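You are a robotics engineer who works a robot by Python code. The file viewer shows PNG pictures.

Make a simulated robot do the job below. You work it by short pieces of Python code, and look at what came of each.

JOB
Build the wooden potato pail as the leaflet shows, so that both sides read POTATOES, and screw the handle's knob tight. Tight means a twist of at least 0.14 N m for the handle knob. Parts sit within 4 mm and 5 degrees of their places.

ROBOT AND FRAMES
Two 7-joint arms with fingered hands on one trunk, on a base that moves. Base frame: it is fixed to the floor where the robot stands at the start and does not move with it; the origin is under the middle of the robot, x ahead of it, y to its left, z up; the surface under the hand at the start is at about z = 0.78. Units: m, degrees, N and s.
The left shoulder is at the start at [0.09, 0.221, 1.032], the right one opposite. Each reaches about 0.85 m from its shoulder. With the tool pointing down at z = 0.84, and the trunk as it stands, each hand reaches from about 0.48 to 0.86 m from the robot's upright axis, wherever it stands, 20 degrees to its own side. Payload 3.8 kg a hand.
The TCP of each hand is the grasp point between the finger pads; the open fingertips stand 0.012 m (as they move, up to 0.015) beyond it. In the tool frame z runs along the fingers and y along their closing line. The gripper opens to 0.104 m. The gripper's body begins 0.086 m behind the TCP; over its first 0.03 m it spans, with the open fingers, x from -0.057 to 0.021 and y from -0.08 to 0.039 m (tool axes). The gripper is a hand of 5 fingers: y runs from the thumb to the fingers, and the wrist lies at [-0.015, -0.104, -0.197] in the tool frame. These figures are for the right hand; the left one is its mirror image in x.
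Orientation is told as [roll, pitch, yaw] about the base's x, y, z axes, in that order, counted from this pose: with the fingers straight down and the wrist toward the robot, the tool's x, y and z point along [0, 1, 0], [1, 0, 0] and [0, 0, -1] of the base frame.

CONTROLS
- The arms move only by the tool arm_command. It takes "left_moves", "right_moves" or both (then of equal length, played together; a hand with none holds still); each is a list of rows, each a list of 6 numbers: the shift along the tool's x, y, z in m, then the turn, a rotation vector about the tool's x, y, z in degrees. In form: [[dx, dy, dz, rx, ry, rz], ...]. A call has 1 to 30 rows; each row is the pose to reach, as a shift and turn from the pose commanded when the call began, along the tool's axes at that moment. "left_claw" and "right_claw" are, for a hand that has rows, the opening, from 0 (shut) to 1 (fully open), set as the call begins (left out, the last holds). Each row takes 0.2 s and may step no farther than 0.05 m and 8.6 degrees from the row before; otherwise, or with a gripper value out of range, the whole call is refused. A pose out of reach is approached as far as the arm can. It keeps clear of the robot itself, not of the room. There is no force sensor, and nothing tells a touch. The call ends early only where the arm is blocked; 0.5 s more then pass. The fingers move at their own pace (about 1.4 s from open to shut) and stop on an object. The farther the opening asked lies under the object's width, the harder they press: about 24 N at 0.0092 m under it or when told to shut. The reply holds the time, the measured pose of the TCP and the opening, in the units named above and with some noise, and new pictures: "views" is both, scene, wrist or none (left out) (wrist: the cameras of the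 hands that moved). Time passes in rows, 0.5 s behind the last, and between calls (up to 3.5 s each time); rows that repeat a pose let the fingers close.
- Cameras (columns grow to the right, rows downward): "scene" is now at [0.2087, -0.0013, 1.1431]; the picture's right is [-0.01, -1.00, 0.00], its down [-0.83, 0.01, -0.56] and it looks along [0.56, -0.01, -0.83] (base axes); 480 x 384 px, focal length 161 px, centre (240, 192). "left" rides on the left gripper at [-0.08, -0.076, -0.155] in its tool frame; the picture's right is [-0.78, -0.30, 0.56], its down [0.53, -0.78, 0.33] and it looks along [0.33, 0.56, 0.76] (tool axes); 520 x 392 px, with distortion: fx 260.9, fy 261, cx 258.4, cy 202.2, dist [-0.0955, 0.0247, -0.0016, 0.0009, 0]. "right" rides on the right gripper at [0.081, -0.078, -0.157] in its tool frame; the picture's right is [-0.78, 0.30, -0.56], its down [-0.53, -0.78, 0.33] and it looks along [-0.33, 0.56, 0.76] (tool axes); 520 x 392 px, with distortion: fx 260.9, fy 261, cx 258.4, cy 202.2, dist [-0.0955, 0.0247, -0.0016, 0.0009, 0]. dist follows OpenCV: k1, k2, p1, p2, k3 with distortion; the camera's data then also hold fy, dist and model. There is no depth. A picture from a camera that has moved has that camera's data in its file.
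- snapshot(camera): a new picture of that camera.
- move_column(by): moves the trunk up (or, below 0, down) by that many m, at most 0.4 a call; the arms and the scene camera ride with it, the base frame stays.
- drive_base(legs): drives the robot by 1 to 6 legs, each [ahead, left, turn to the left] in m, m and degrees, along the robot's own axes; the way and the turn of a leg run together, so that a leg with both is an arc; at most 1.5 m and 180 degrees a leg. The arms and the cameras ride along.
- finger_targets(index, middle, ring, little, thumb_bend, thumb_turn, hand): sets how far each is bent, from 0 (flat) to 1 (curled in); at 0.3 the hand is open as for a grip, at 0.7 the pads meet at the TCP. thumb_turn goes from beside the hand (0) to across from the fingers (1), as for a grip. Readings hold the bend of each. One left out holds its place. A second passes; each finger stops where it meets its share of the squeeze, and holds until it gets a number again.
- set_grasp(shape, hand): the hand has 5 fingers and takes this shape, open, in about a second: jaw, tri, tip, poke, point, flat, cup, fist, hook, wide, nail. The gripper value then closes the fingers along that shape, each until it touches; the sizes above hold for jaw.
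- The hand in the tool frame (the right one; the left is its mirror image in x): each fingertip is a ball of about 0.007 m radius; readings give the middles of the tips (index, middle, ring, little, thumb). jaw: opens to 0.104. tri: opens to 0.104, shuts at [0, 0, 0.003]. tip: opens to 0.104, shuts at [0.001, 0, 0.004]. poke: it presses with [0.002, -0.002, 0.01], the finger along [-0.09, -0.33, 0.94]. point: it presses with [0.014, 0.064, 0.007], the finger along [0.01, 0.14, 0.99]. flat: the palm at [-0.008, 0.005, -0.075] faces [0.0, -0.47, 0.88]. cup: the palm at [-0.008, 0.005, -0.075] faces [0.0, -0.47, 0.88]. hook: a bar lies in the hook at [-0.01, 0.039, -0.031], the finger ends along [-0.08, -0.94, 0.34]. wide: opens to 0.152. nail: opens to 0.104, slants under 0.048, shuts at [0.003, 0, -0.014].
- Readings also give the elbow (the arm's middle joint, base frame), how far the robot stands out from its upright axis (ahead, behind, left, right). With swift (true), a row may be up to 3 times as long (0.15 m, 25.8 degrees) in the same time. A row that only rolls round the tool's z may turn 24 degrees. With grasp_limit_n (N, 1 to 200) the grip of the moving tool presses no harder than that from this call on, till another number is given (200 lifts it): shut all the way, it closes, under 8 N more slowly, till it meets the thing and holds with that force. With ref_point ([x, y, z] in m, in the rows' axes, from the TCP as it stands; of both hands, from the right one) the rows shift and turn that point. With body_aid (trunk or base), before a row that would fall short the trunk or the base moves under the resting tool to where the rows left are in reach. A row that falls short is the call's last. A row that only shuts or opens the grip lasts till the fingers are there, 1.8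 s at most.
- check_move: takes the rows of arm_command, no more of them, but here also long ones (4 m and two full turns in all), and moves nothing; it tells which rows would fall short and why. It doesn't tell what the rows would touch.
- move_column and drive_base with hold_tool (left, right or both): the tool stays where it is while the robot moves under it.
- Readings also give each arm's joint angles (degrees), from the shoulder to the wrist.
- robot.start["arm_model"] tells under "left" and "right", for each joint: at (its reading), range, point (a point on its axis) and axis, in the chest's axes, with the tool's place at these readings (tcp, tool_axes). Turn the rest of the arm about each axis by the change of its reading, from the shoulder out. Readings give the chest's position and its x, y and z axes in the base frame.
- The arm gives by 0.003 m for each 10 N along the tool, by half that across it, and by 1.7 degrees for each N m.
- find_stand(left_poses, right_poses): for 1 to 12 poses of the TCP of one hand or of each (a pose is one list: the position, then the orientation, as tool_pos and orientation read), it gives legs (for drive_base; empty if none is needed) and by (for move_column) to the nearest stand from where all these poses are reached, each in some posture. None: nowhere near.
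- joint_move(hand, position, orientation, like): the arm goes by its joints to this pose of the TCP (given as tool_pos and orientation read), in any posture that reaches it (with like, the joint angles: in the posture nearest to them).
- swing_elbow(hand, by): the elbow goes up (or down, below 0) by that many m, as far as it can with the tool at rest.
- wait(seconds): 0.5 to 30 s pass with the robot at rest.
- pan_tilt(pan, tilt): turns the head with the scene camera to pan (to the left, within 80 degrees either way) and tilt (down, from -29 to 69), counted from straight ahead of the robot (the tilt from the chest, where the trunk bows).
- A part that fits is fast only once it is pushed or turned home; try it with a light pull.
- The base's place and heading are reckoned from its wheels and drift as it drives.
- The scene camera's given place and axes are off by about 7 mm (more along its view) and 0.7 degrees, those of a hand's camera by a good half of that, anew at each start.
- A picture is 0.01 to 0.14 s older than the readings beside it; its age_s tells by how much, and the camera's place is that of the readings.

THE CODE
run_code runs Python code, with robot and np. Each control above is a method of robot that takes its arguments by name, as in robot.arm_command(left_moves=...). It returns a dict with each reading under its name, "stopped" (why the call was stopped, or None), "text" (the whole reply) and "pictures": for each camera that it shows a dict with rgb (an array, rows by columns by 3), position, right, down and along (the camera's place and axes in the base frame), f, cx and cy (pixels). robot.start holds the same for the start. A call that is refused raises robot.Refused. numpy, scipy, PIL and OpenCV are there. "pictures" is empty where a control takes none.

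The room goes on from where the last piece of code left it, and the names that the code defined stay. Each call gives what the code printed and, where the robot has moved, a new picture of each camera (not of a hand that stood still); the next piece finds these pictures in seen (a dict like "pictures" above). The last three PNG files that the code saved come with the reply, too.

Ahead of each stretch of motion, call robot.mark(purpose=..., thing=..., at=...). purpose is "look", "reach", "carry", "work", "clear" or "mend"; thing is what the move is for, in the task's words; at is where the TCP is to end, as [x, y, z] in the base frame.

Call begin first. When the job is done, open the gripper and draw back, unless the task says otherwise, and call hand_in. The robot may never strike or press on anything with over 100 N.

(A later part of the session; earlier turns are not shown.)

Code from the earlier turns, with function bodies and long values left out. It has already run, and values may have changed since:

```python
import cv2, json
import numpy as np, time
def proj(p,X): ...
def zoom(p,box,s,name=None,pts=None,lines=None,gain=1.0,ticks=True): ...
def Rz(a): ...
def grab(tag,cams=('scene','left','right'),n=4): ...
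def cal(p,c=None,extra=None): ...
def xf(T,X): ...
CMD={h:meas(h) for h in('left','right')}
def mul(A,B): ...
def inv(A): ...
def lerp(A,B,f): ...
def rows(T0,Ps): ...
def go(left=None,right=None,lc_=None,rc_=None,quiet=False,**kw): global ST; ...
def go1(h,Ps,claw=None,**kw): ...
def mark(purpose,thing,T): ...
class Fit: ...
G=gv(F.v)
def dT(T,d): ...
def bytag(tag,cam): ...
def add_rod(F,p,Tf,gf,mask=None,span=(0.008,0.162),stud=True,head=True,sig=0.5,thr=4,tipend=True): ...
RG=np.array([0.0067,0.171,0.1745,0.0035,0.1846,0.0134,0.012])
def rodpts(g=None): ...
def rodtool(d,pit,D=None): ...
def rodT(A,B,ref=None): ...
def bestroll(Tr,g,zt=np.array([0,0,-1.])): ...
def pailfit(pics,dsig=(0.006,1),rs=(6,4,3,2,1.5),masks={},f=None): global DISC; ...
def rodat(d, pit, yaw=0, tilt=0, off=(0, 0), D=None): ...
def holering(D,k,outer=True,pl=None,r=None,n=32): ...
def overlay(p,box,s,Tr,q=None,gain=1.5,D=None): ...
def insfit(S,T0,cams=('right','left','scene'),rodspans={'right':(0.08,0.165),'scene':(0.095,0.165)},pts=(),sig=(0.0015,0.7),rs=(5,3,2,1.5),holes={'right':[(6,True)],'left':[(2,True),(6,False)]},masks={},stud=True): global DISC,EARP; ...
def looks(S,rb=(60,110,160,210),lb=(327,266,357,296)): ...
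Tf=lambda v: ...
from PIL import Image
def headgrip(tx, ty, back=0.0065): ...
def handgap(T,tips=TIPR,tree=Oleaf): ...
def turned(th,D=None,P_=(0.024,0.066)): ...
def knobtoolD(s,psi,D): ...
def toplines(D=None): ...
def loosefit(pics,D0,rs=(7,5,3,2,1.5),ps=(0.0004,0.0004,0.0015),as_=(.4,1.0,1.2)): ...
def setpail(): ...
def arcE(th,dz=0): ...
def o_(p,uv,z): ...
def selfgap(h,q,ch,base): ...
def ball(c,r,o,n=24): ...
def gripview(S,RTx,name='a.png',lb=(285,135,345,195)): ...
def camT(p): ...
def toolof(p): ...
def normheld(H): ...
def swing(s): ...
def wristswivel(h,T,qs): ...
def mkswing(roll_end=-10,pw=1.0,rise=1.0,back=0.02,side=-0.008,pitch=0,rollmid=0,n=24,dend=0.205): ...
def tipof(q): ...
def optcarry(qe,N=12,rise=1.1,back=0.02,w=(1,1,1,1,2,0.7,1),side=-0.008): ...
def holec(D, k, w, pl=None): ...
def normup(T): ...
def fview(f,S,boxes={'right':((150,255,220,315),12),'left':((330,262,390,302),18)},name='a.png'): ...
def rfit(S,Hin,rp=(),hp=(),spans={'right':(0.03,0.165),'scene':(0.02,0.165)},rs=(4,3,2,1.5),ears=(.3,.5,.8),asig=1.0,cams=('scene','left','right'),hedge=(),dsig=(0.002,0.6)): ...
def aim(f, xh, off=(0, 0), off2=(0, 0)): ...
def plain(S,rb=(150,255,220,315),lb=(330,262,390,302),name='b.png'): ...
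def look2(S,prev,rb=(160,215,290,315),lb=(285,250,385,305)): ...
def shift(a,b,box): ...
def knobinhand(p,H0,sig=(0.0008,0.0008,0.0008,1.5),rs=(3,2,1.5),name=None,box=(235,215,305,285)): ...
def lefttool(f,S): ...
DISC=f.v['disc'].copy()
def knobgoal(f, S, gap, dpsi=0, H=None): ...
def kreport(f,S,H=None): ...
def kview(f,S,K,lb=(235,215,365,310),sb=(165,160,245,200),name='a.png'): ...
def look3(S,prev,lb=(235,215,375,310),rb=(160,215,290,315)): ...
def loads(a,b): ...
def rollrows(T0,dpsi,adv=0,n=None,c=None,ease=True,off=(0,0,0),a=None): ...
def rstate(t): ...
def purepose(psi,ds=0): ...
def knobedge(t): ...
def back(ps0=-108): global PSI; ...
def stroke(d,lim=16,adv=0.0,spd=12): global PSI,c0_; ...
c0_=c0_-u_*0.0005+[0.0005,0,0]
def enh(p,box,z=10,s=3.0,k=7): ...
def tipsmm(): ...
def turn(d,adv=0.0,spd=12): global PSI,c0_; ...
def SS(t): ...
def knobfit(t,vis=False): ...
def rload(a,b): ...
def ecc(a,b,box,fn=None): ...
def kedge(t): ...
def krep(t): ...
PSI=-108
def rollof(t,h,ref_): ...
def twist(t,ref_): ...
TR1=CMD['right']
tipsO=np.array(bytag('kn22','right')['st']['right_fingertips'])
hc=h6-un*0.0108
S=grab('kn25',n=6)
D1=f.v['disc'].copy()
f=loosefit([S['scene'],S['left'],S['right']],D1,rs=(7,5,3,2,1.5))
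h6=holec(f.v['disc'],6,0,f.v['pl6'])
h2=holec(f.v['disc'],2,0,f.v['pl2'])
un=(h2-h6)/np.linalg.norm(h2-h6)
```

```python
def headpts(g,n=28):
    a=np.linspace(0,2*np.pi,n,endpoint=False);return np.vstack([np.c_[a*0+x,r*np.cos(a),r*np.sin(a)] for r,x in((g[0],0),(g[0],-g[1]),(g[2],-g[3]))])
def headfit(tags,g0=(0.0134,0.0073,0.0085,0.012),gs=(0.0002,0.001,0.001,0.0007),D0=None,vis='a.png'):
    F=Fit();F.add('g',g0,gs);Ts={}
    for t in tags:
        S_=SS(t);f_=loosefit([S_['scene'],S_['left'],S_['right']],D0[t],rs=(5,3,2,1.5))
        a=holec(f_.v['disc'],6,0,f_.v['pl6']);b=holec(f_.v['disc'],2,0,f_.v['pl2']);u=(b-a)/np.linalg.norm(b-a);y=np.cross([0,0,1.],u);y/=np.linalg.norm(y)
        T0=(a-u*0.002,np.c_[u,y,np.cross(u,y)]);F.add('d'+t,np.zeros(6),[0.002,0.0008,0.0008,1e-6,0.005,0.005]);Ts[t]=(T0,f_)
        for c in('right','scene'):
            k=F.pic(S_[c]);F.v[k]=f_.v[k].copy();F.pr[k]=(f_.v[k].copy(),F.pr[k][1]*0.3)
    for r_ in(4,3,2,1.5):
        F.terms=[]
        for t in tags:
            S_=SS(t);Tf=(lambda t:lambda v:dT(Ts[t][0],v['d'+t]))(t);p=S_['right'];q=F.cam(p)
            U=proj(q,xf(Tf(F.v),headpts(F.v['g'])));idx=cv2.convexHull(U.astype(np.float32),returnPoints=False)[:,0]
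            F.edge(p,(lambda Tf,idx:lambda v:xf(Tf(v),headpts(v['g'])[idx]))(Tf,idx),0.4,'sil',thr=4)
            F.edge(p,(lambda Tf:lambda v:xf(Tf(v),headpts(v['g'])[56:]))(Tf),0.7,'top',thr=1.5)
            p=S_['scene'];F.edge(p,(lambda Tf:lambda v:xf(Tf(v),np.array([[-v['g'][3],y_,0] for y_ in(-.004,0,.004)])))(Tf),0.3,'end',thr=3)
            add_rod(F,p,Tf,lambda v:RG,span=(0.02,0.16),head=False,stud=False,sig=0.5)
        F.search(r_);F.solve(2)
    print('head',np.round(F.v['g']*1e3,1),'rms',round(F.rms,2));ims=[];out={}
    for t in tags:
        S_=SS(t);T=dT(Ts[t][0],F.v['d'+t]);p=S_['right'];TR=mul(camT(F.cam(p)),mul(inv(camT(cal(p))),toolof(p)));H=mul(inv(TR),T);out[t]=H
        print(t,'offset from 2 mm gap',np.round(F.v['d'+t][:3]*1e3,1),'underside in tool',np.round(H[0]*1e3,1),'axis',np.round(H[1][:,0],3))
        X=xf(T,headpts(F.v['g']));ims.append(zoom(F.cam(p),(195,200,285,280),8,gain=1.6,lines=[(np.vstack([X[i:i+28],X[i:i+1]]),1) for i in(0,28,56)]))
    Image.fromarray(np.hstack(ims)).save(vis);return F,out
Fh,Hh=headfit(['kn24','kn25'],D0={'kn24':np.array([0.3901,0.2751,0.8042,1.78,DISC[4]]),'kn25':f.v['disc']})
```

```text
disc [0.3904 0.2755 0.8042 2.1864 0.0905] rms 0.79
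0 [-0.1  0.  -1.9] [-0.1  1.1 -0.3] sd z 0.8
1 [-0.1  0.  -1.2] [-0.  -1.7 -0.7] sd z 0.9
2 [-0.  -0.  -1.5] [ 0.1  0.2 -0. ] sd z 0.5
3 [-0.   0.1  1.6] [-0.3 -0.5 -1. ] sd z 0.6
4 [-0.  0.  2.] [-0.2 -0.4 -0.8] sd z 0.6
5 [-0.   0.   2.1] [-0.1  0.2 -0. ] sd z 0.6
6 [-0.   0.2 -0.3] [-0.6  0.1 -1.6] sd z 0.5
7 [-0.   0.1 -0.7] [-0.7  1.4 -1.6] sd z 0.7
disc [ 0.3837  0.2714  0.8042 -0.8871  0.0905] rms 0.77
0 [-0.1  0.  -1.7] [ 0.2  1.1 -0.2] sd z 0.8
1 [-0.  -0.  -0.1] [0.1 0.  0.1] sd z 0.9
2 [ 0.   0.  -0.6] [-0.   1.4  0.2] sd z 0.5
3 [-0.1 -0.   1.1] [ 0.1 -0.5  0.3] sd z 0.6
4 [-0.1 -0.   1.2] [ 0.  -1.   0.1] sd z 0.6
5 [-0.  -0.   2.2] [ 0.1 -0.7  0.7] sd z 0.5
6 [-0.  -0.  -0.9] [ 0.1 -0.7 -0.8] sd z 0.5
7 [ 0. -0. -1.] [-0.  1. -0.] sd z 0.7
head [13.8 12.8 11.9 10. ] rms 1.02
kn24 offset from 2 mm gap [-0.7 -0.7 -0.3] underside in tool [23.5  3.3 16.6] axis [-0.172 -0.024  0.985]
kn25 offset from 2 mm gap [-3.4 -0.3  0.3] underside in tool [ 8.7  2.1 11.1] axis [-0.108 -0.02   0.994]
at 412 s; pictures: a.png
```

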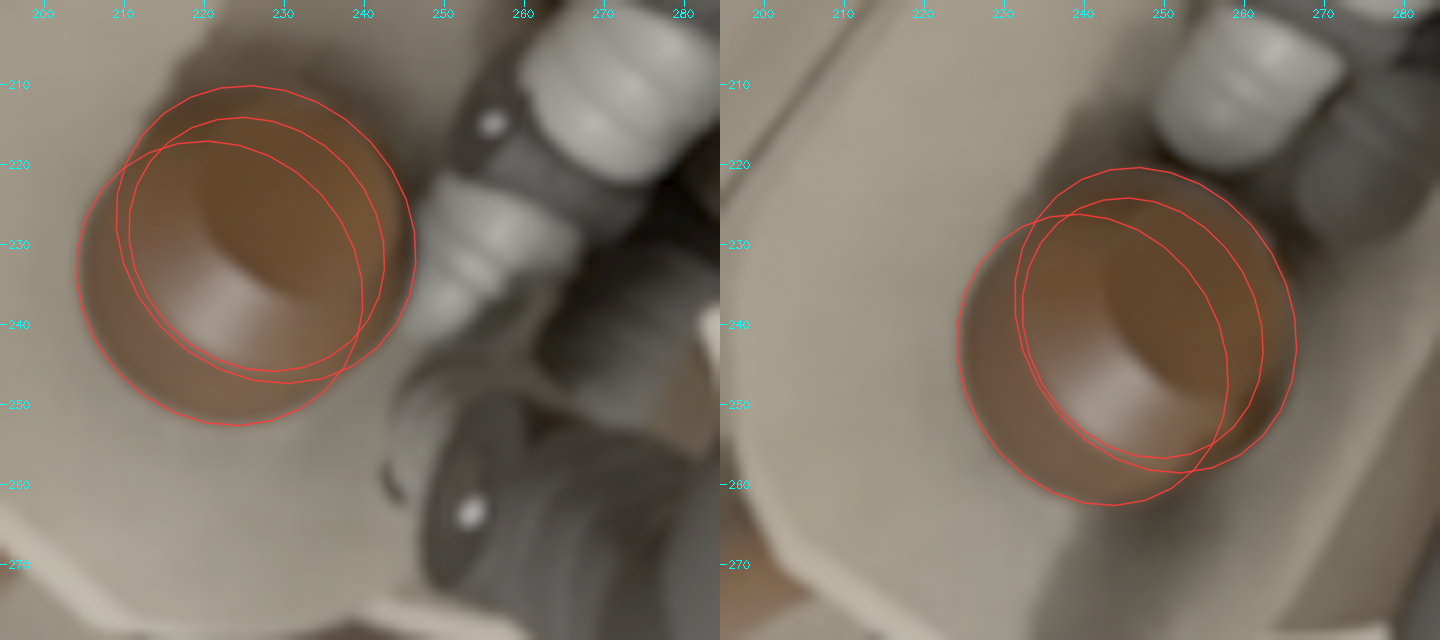

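```python
Fh,Hh=headfit(['kn24','kn25'],g0=(0.0134,0.0105,0.0082,0.0165),gs=(0.0002,0.0007,0.0005,0.001),D0={'kn24':np.array([0.3901,0.2751,0.8042,1.78,DISC[4]]),'kn25':f.v['disc']})
print(G['k'],G['Ro'],G['hh'],G['th'])
```

```text
disc [0.3904 0.2755 0.8042 2.1864 0.0905] rms 0.79
0 [-0.1  0.  -1.9] [-0.1  1.1 -0.3] sd z 0.8
1 [-0.1  0.  -1.2] [-0.  -1.7 -0.7] sd z 0.9
2 [-0.  -0.  -1.5] [ 0.1  0.2 -0. ] sd z 0.5
3 [-0.   0.1  1.6] [-0.3 -0.5 -1. ] sd z 0.6
4 [-0.  0.  2.] [-0.2 -0.4 -0.8] sd z 0.6
5 [-0.   0.   2.1] [-0.1  0.2 -0. ] sd z 0.6
6 [-0.   0.2 -0.3] [-0.6  0.1 -1.6] sd z 0.5
7 [-0.   0.1 -0.7] [-0.7  1.4 -1.6] sd z 0.7
disc [ 0.3837  0.2714  0.8042 -0.8871  0.0905] rms 0.77
0 [-0.1  0.  -1.7] [ 0.2  1.1 -0.2] sd z 0.8
1 [-0.  -0.  -0.1] [0.1 0.  0.1] sd z 0.9
2 [ 0.   0.  -0.6] [-0.   1.4  0.2] sd z 0.5
3 [-0.1 -0.   1.1] [ 0.1 -0.5  0.3] sd z 0.6
4 [-0.1 -0.   1.2] [ 0.  -1.   0.1] sd z 0.6
5 [-0.  -0.   2.2] [ 0.1 -0.7  0.7] sd z 0.5
6 [-0.  -0.  -0.9] [ 0.1 -0.7 -0.8] sd z 0.5
7 [ 0. -0. -1.] [-0.  1. -0.] sd z 0.7
head [13.9 12.2  9.  19.5] rms 0.88
kn24 offset from 2 mm gap [-2.2 -0.7  0.1] underside in tool [23.9  2.9 15.3] axis [-0.174 -0.023  0.984]
kn25 offset from 2 mm gap [-2.8 -0.1 -0.1] underside in tool [ 8.4  2.4 11.5] axis [-0.105 -0.02   0.994]
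0.04935621036241804 0.09488879310726767 0.18969168082038185 0.008926759173779547
at 412 s; pictures: a.png
```

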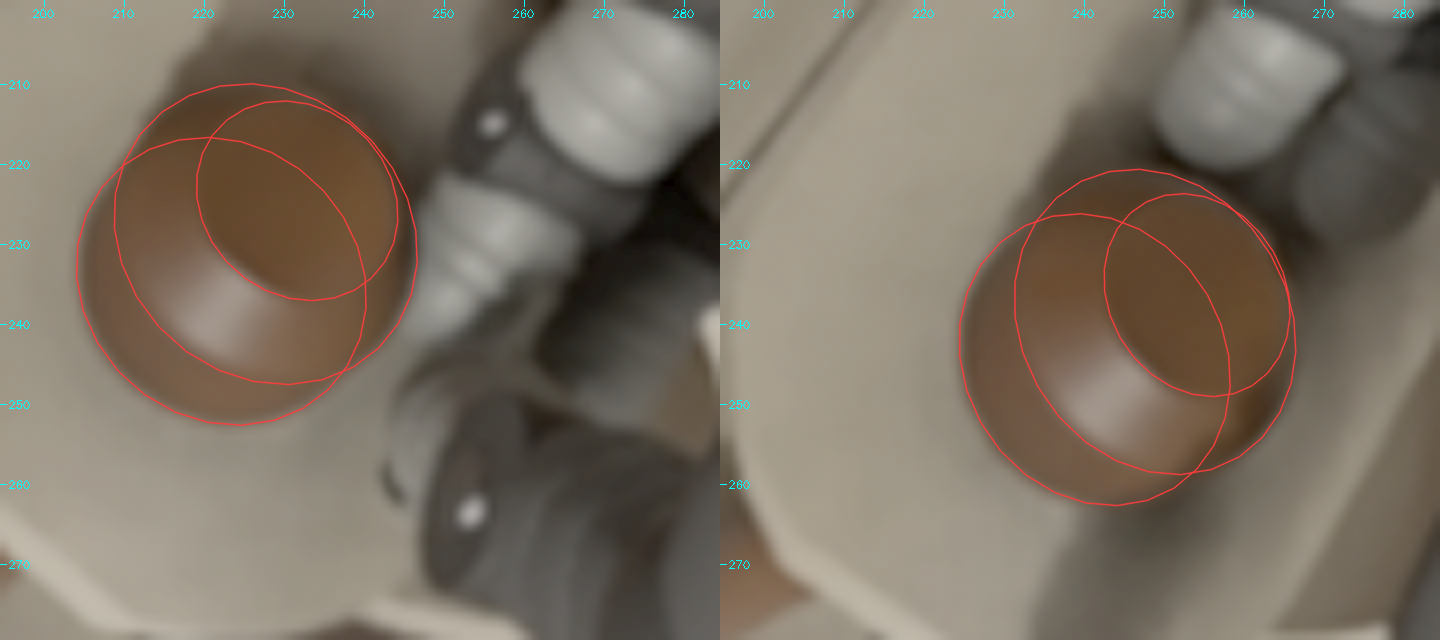

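```python
Rn=Rz(-1.0)@TR1[1]@Rz(4);TR2=(np.array([0.3832,0.1750,0.9941]),Rn)
tipsO[[0,1],1]=0.031;print('leaflet gap',handgap(TR2,tips=tipsO))
mark('mend','handle rod head and knob',TR2)
go1('left',[purepose(PSI)],claw=0.4,quiet=True)
c_old=c0_.copy();c_new=c0_+np.array([-0.002,-0.0005,0])
ss=[0.12,0.37,0.65,0.9,1.0];Ls=[]
for s in ss:
    c0_=c_old+(c_new-c_old)*s;Ls.append(purepose(37-50*s))
go(left=Ls,right=[lerp(TR1,TR2,s) for s in ss]);PSI=-13
S=grab('kn26',n=6);tipsmm()
Image.fromarray(np.hstack([zoom(bytag(t,'scene'),(170,155,270,245),10,gain=1.5) for t in('kn25','kn26')])).save('a.png')
Image.fromarray(np.hstack([zoom(bytag(t,'right'),(190,195,320,320),7,gain=1.6) for t in('kn22','kn26')])).save('b.png')
Image.fromarray(np.hstack([zoom(bytag(t,'left'),(200,205,340,330),7,gain=1.9) for t in('kn22','kn26')])).save('c.png')
```

```text
leaflet gap (np.float64(0.011887886058630955), 'f0')
t 415.2 stopped None base [-0.2025, 0.2553, -6.8] chest [-0.2106, 0.2601, 1.2247]
  left [0.3864, 0.3726, 0.9925] [-89.9, 13.0, -3.7] open 0.0401 err mm [-1.2 -0.5 -1. ] deg [ 0.1 -0.   0. ] q [25.0, 46.8, -26.0, 84.0, 130.7, -38.0, 16.4]
  right [0.3827, 0.1737, 0.9937] [92.0, 84.1, -6.2] open 0.0478 err mm [-0.5 -1.3 -0.4] deg [0.1 0.  0.2] q [86.3, 35.5, -99.4, 69.6, -36.8, 48.6, -84.8]
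[ -8.5  28.5   3.7   8.4  26.8   4.7  -0.4 -29.4   3.5] [  9.4  29.8   4.8  -7.7  29.7   3.2   0.1 -30.4   3.3] [-89.9, 13.0, -3.7] [92.0, 84.1, -6.2] [0.3827, 0.1737, 0.9937]
at 415 s; pictures: scene, right, left, a.png, b.png, c.png
```

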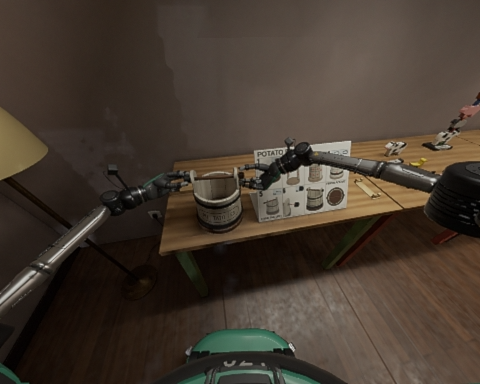

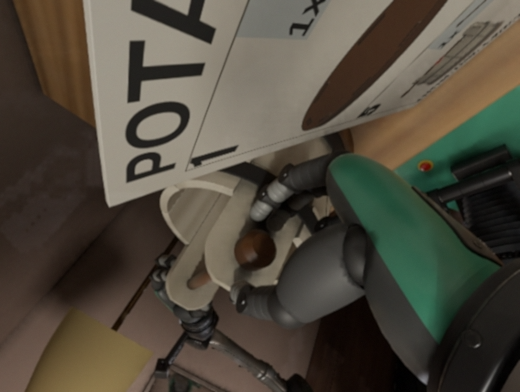

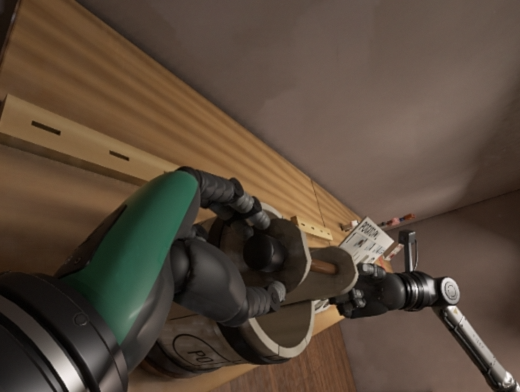

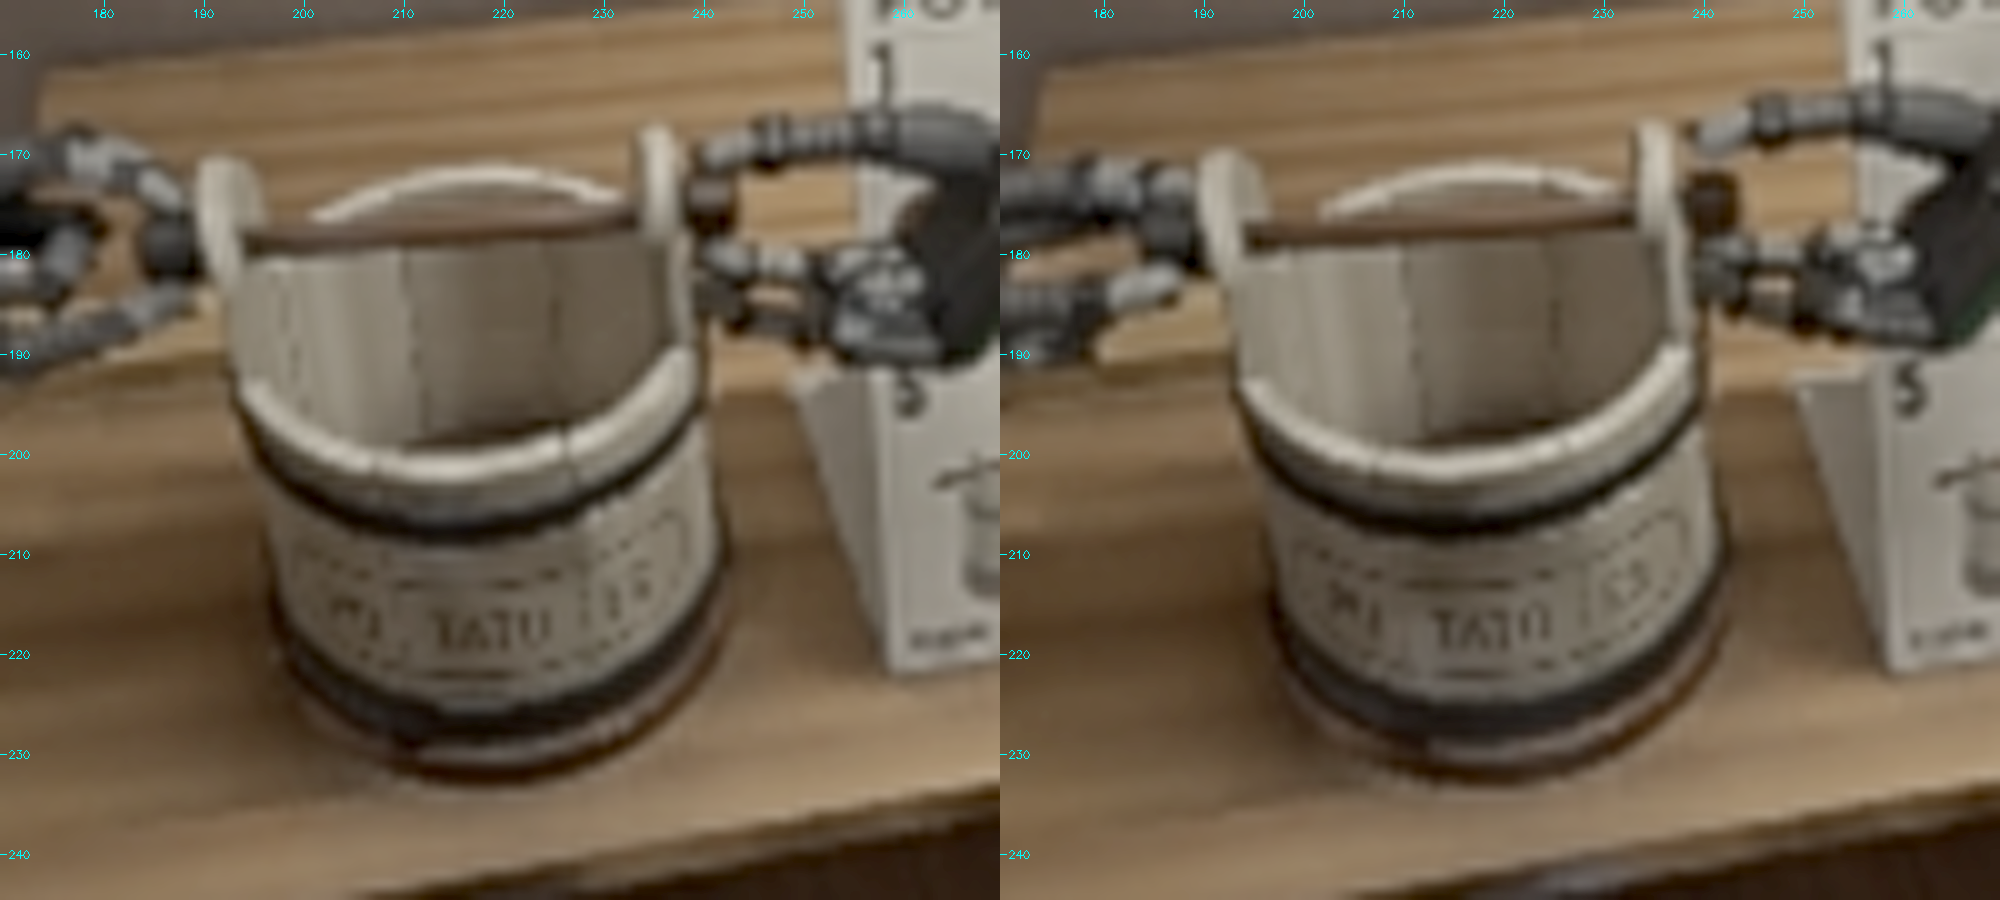

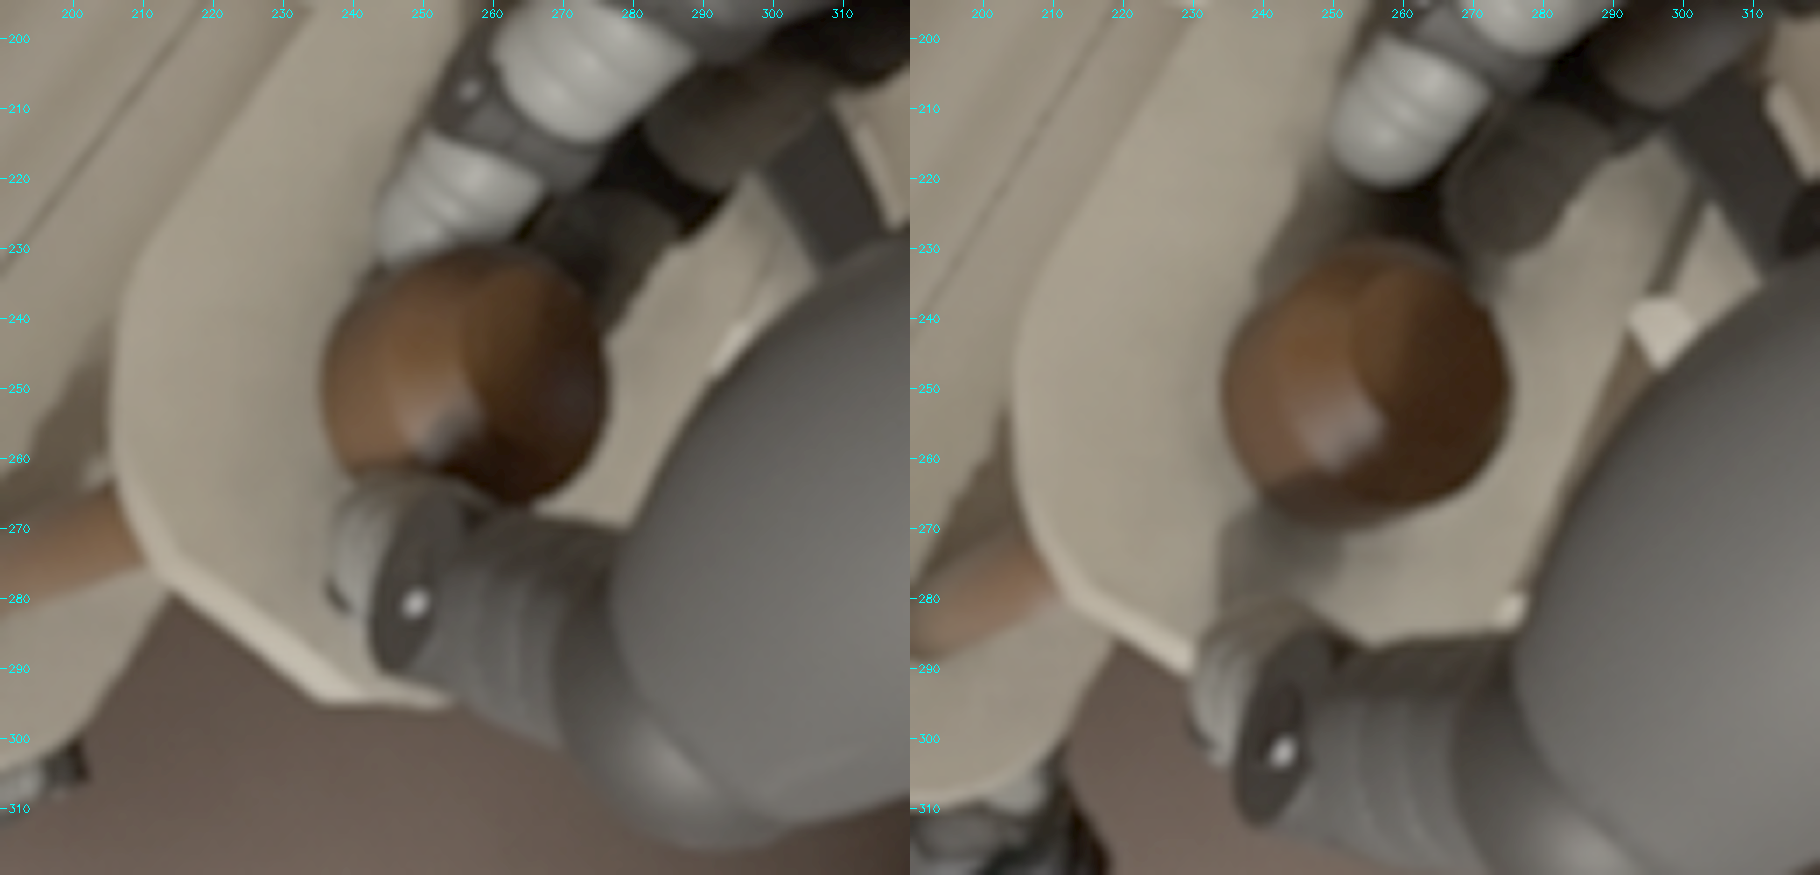

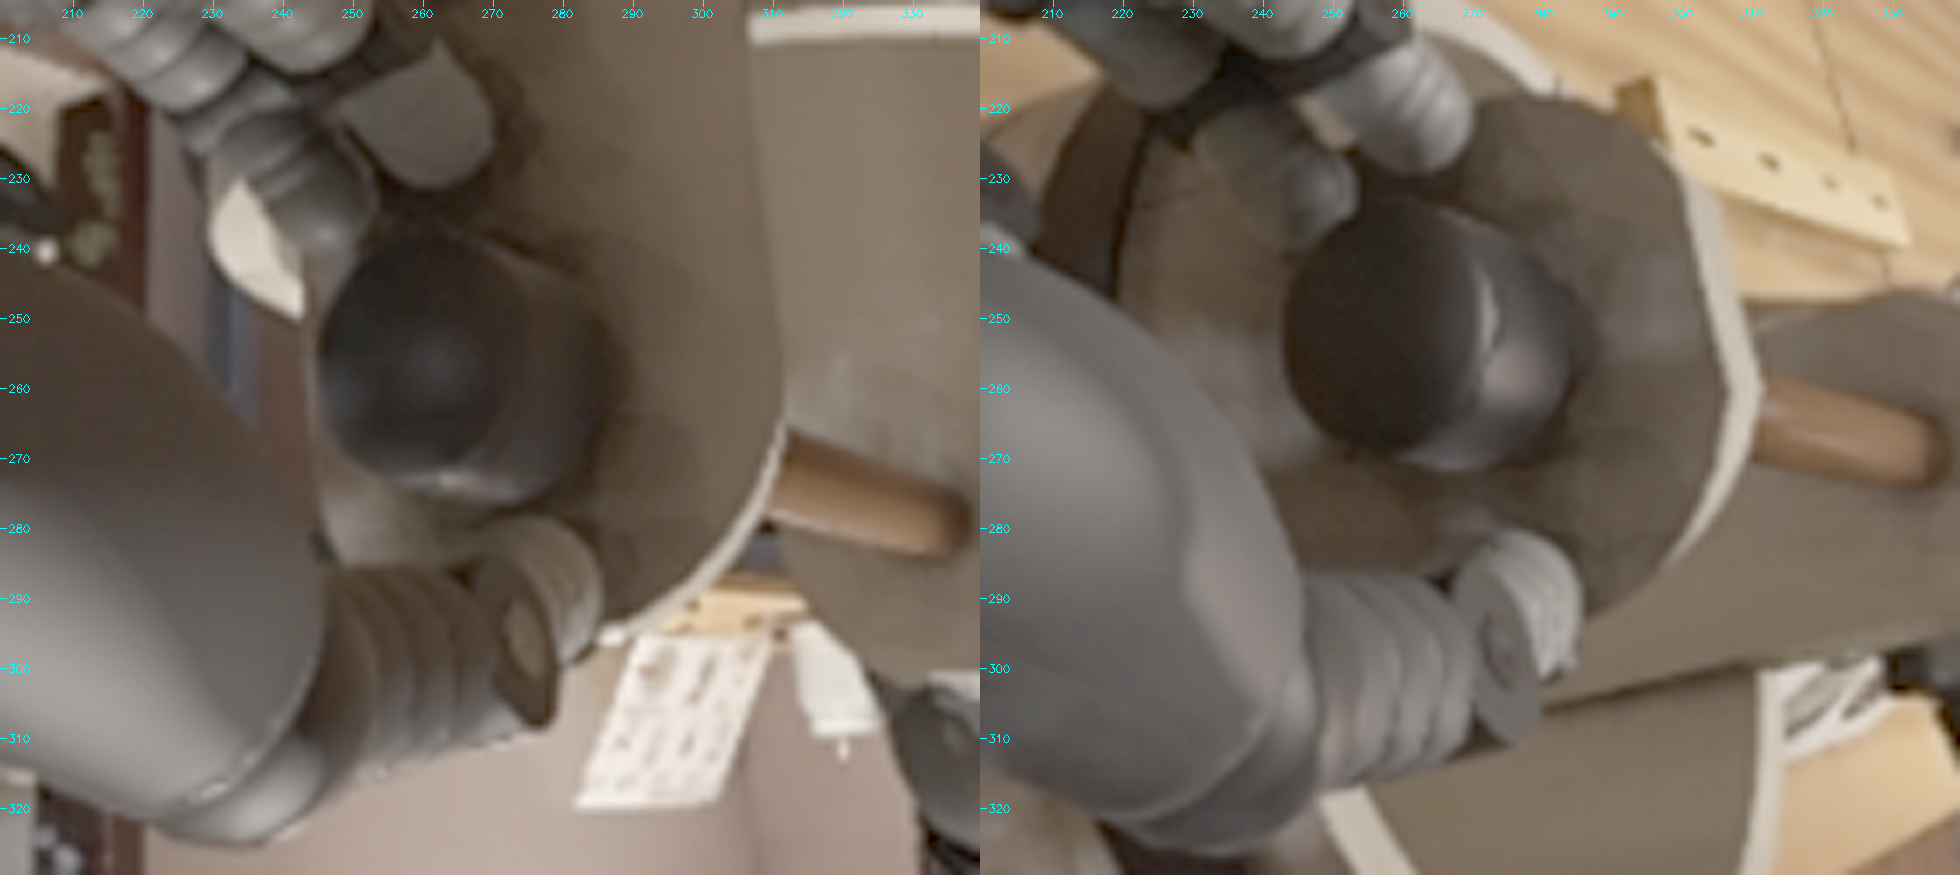

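```python
mark('work','screw the handle knob tight',purepose(-13))
c0_=c0_+purepose(PSI)[1][:,1]*0.0015
TR3=(TR2[0]+TR2[1]@np.array([0.0007,0,0.001]),TR2[1])
go(left=[purepose(PSI)]*3,right=[TR3]*3,lc_=0.0,rc_=0.08,grasp_limit_n=22)
S=grab('kn27',n=6);tipsmm()
print('R',rollof('kn27','right','kn26'),'L',rollof('kn27','left','kn26'))
Image.fromarray(np.hstack([zoom(bytag(t,'right'),(190,195,320,320),7,gain=1.6) for t in('kn22','kn27')])).save('b.png')
Image.fromarray(np.hstack([zoom(bytag(t,'left'),(200,205,340,330),7,gain=1.9) for t in('kn26','kn27')])).save('c.png')
```

```text
t 416.3 stopped None base [-0.2025, 0.2554, -6.8] chest [-0.2108, 0.2604, 1.2247]
  left [0.3873, 0.371, 0.9936] [-89.9, 13.0, -3.8] open 0.0195 err mm [-1.7 -2.   0.5] deg [ 0.1 -0.  -0.1] q [25.5, 46.6, -26.3, 83.7, 130.4, -38.0, 16.7]
  right [0.3852, 0.1765, 0.9946] [92.5, 84.1, -5.8] open 0.025 err mm [1.2 0.6 0.4] deg [0.2 0.  0.1] q [86.2, 35.0, -99.3, 69.1, -36.8, 48.6, -84.8]
[ -8.8  14.6   4.2   8.8  15.1   3.9   0.1 -21.3   3.4] [  8.1  16.8   2.4  -9.4  16.5   1.7  -0.6 -18.    1.8] [-89.9, 13.0, -3.8] [92.5, 84.1, -5.8] [0.3852, 0.1765, 0.9946]
R [ 0.0395 -0.0076 -0.1067] L [-0.0202  0.0679 -0.0399]
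at 416 s; pictures: scene, right, left, b.png, c.png
```

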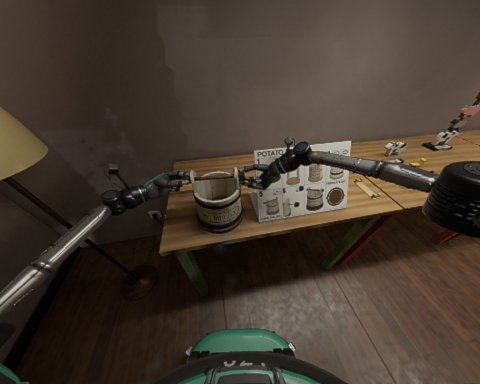

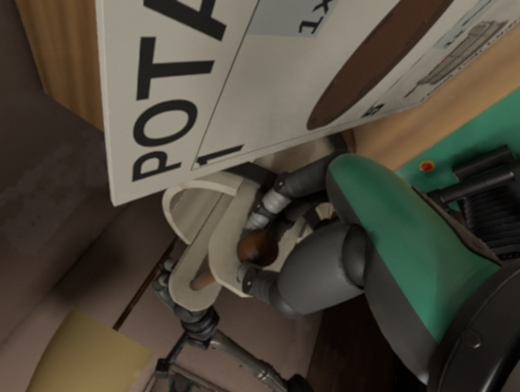

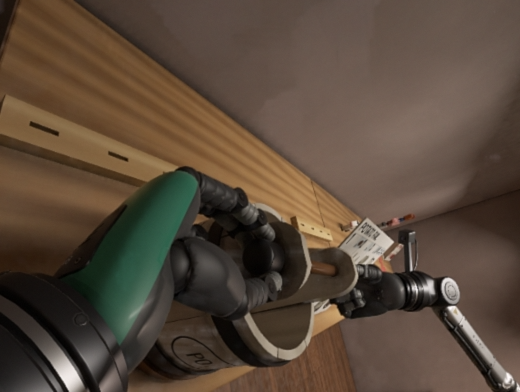

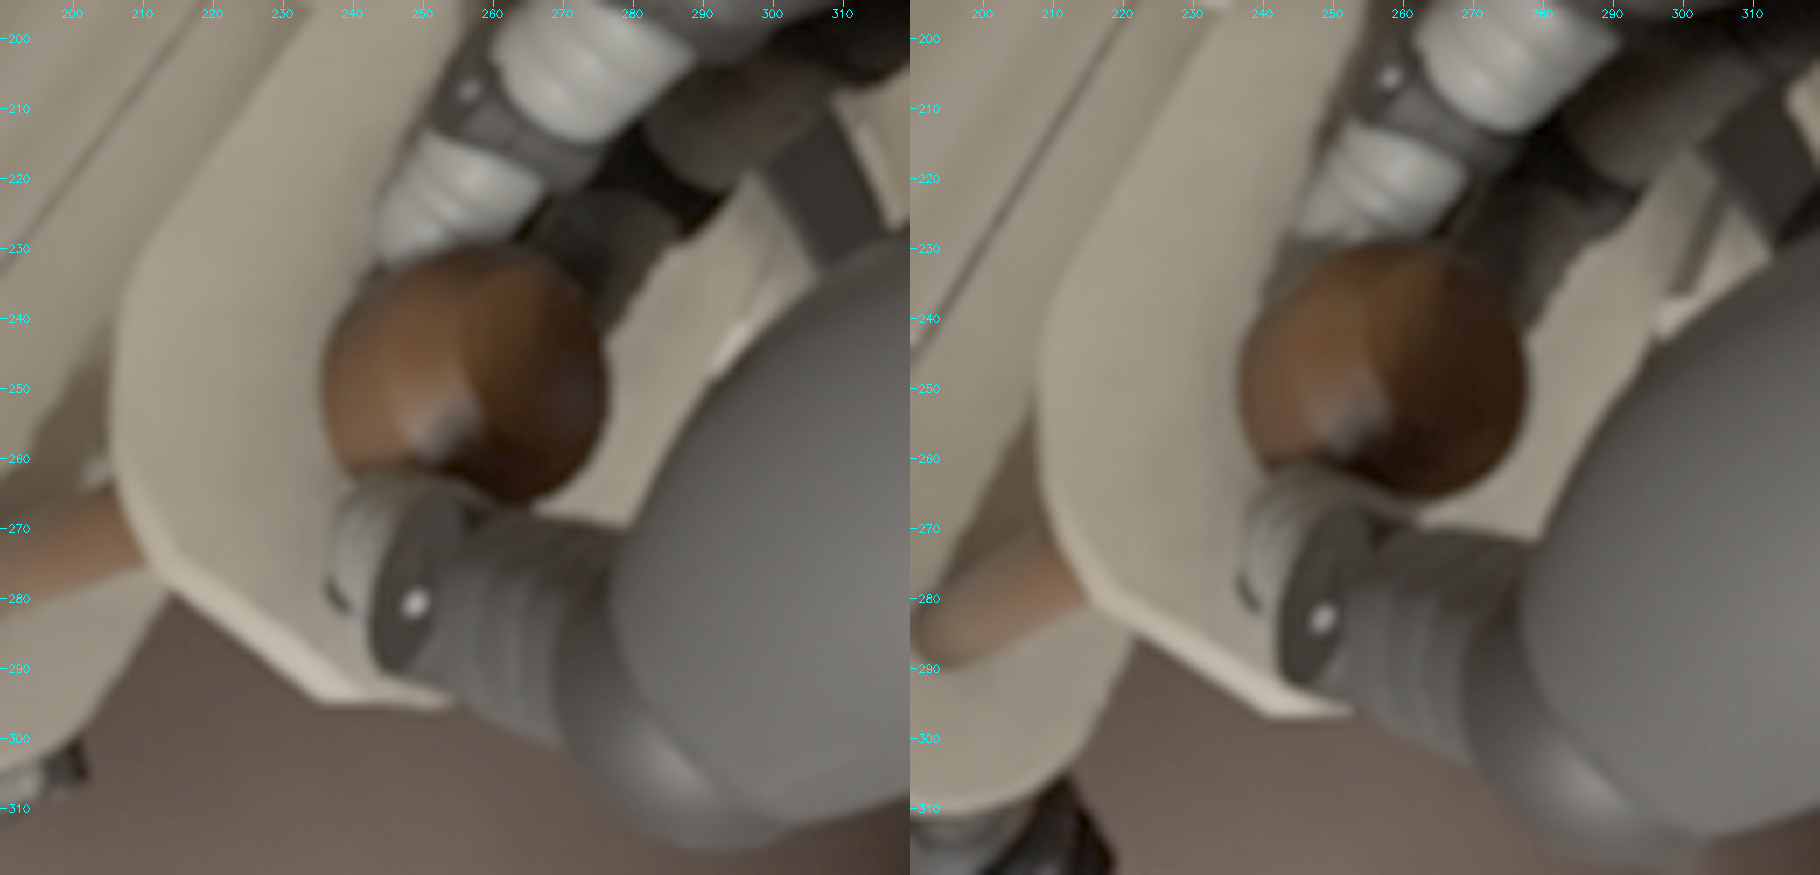

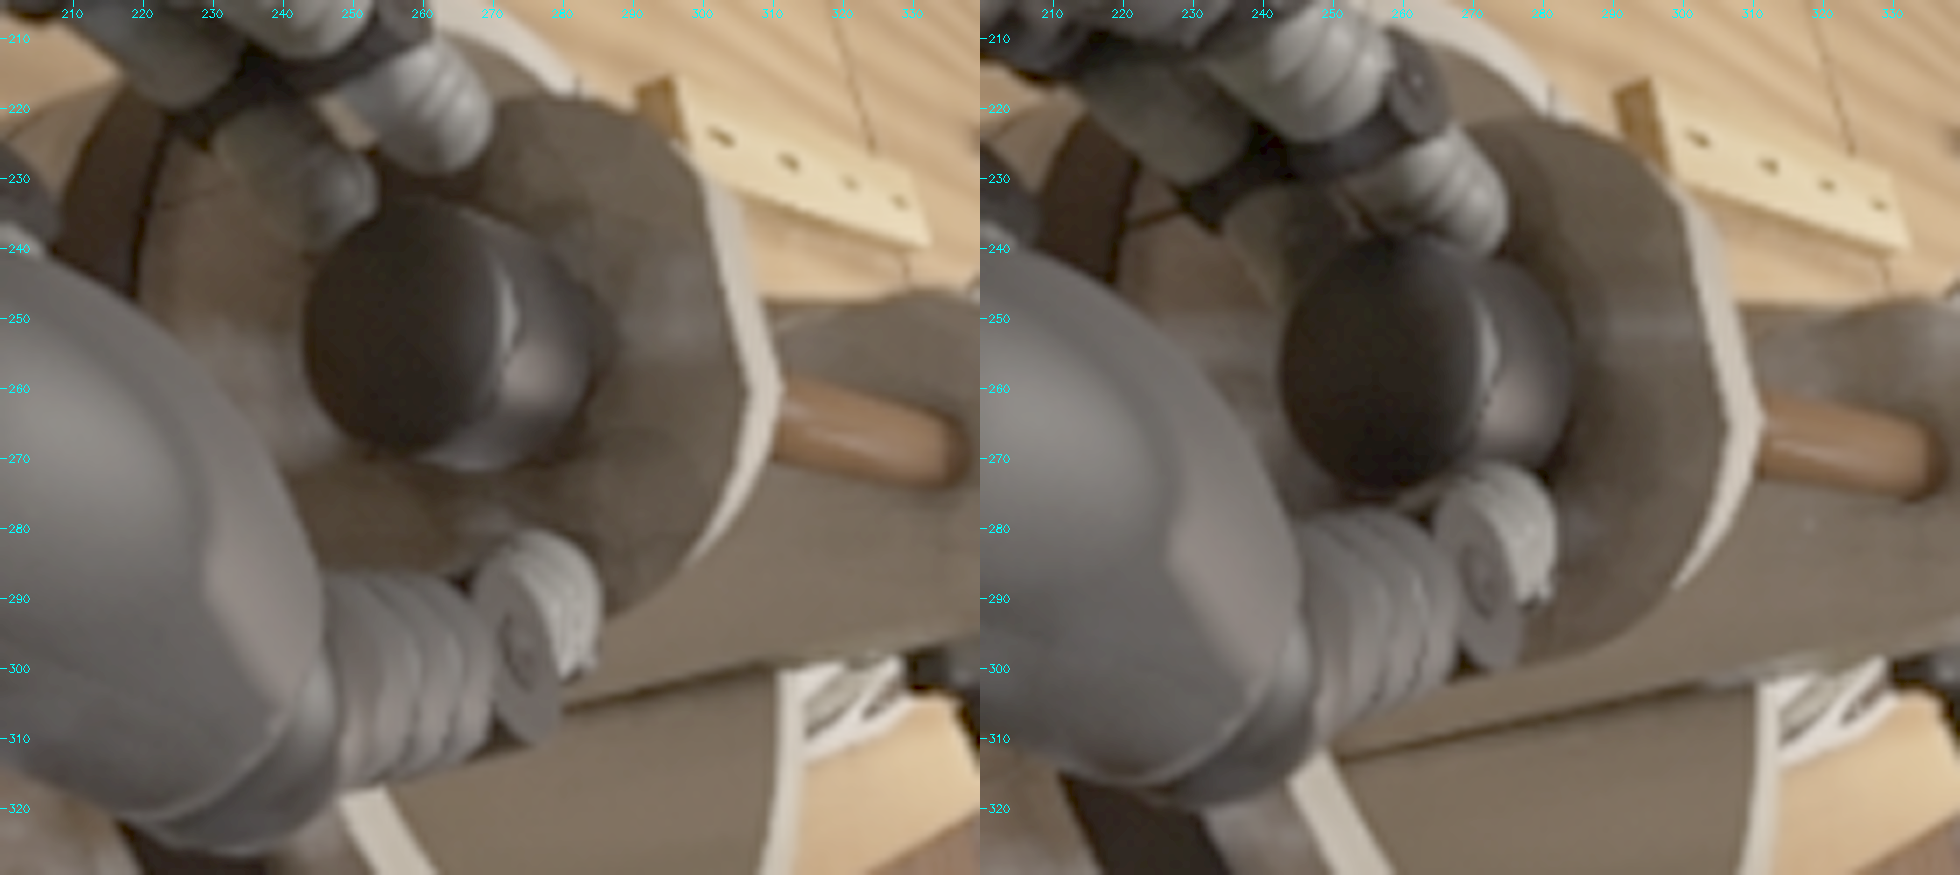

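```python
def lload(a,b):
    A,B=bytag(a,'left'),bytag(b,'left');print(a,b,'L thumb',shift(A,B,(262,272,280,296)),'index',shift(A,B,(252,212,272,236)))
def nudge(d,tag,n=2):
    global PSI
    go1('left',[purepose(PSI+d*(i+1)/n) for i in range(n)]);PSI+=d
    S=grab(tag,n=6);tipsmm();twist(tag,'kn27');rload('kn27',tag);lload('kn27',tag)
    Image.fromarray(np.hstack([zoom(bytag(t,'right'),(190,195,320,320),7,gain=1.6) for t in('kn27',tag)])).save('b.png')
    Image.fromarray(np.hstack([zoom(bytag(t,'left'),(200,205,340,330),7,gain=1.9) for t in('kn27',tag)])).save('c.png')
    return S
mark('work','screw the handle knob tight',purepose(5))
S=nudge(8,'kn28')
```

```text
t 417.3 stopped None base [-0.2025, 0.2553, -6.8] chest [-0.2107, 0.2602, 1.2247]
  left [0.3876, 0.3721, 0.9937] [-89.9, 5.0, -3.5] open 0.0159 err mm [-1.4 -0.9  0.6] deg [ 0.1 -0.   0.2] q [22.6, 41.9, -20.8, 81.8, 132.1, -40.2, 5.2]
[ -8.   14.9   4.6   8.8  15.1   3.9  -1.4 -20.1   2.6] [  7.5  16.1   2.8  -8.9  16.8   3.3  -1.  -18.2   2.3] [-89.9, 5.0, -3.5] [92.5, 84.0, -5.9] [0.3851, 0.1765, 0.9941]
kn28 right twist deg [-0.015 -0.075 -0.009] -> N m 0.044
kn27 kn28 R thumb (1.5, 0.125, 0.97) index (-0.5, 1.625, 0.96) head (0.25, 1.625, 0.9) leaflet (-1.125, 0.125, 0.98) ear6 (-0.75, 0.5, 0.97)
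kn27 kn28 L thumb (0.125, -3.0, 0.41) index (-0.625, 0.5, 0.81)
at 417 s; pictures: scene, right, left, b.png, c.png
```

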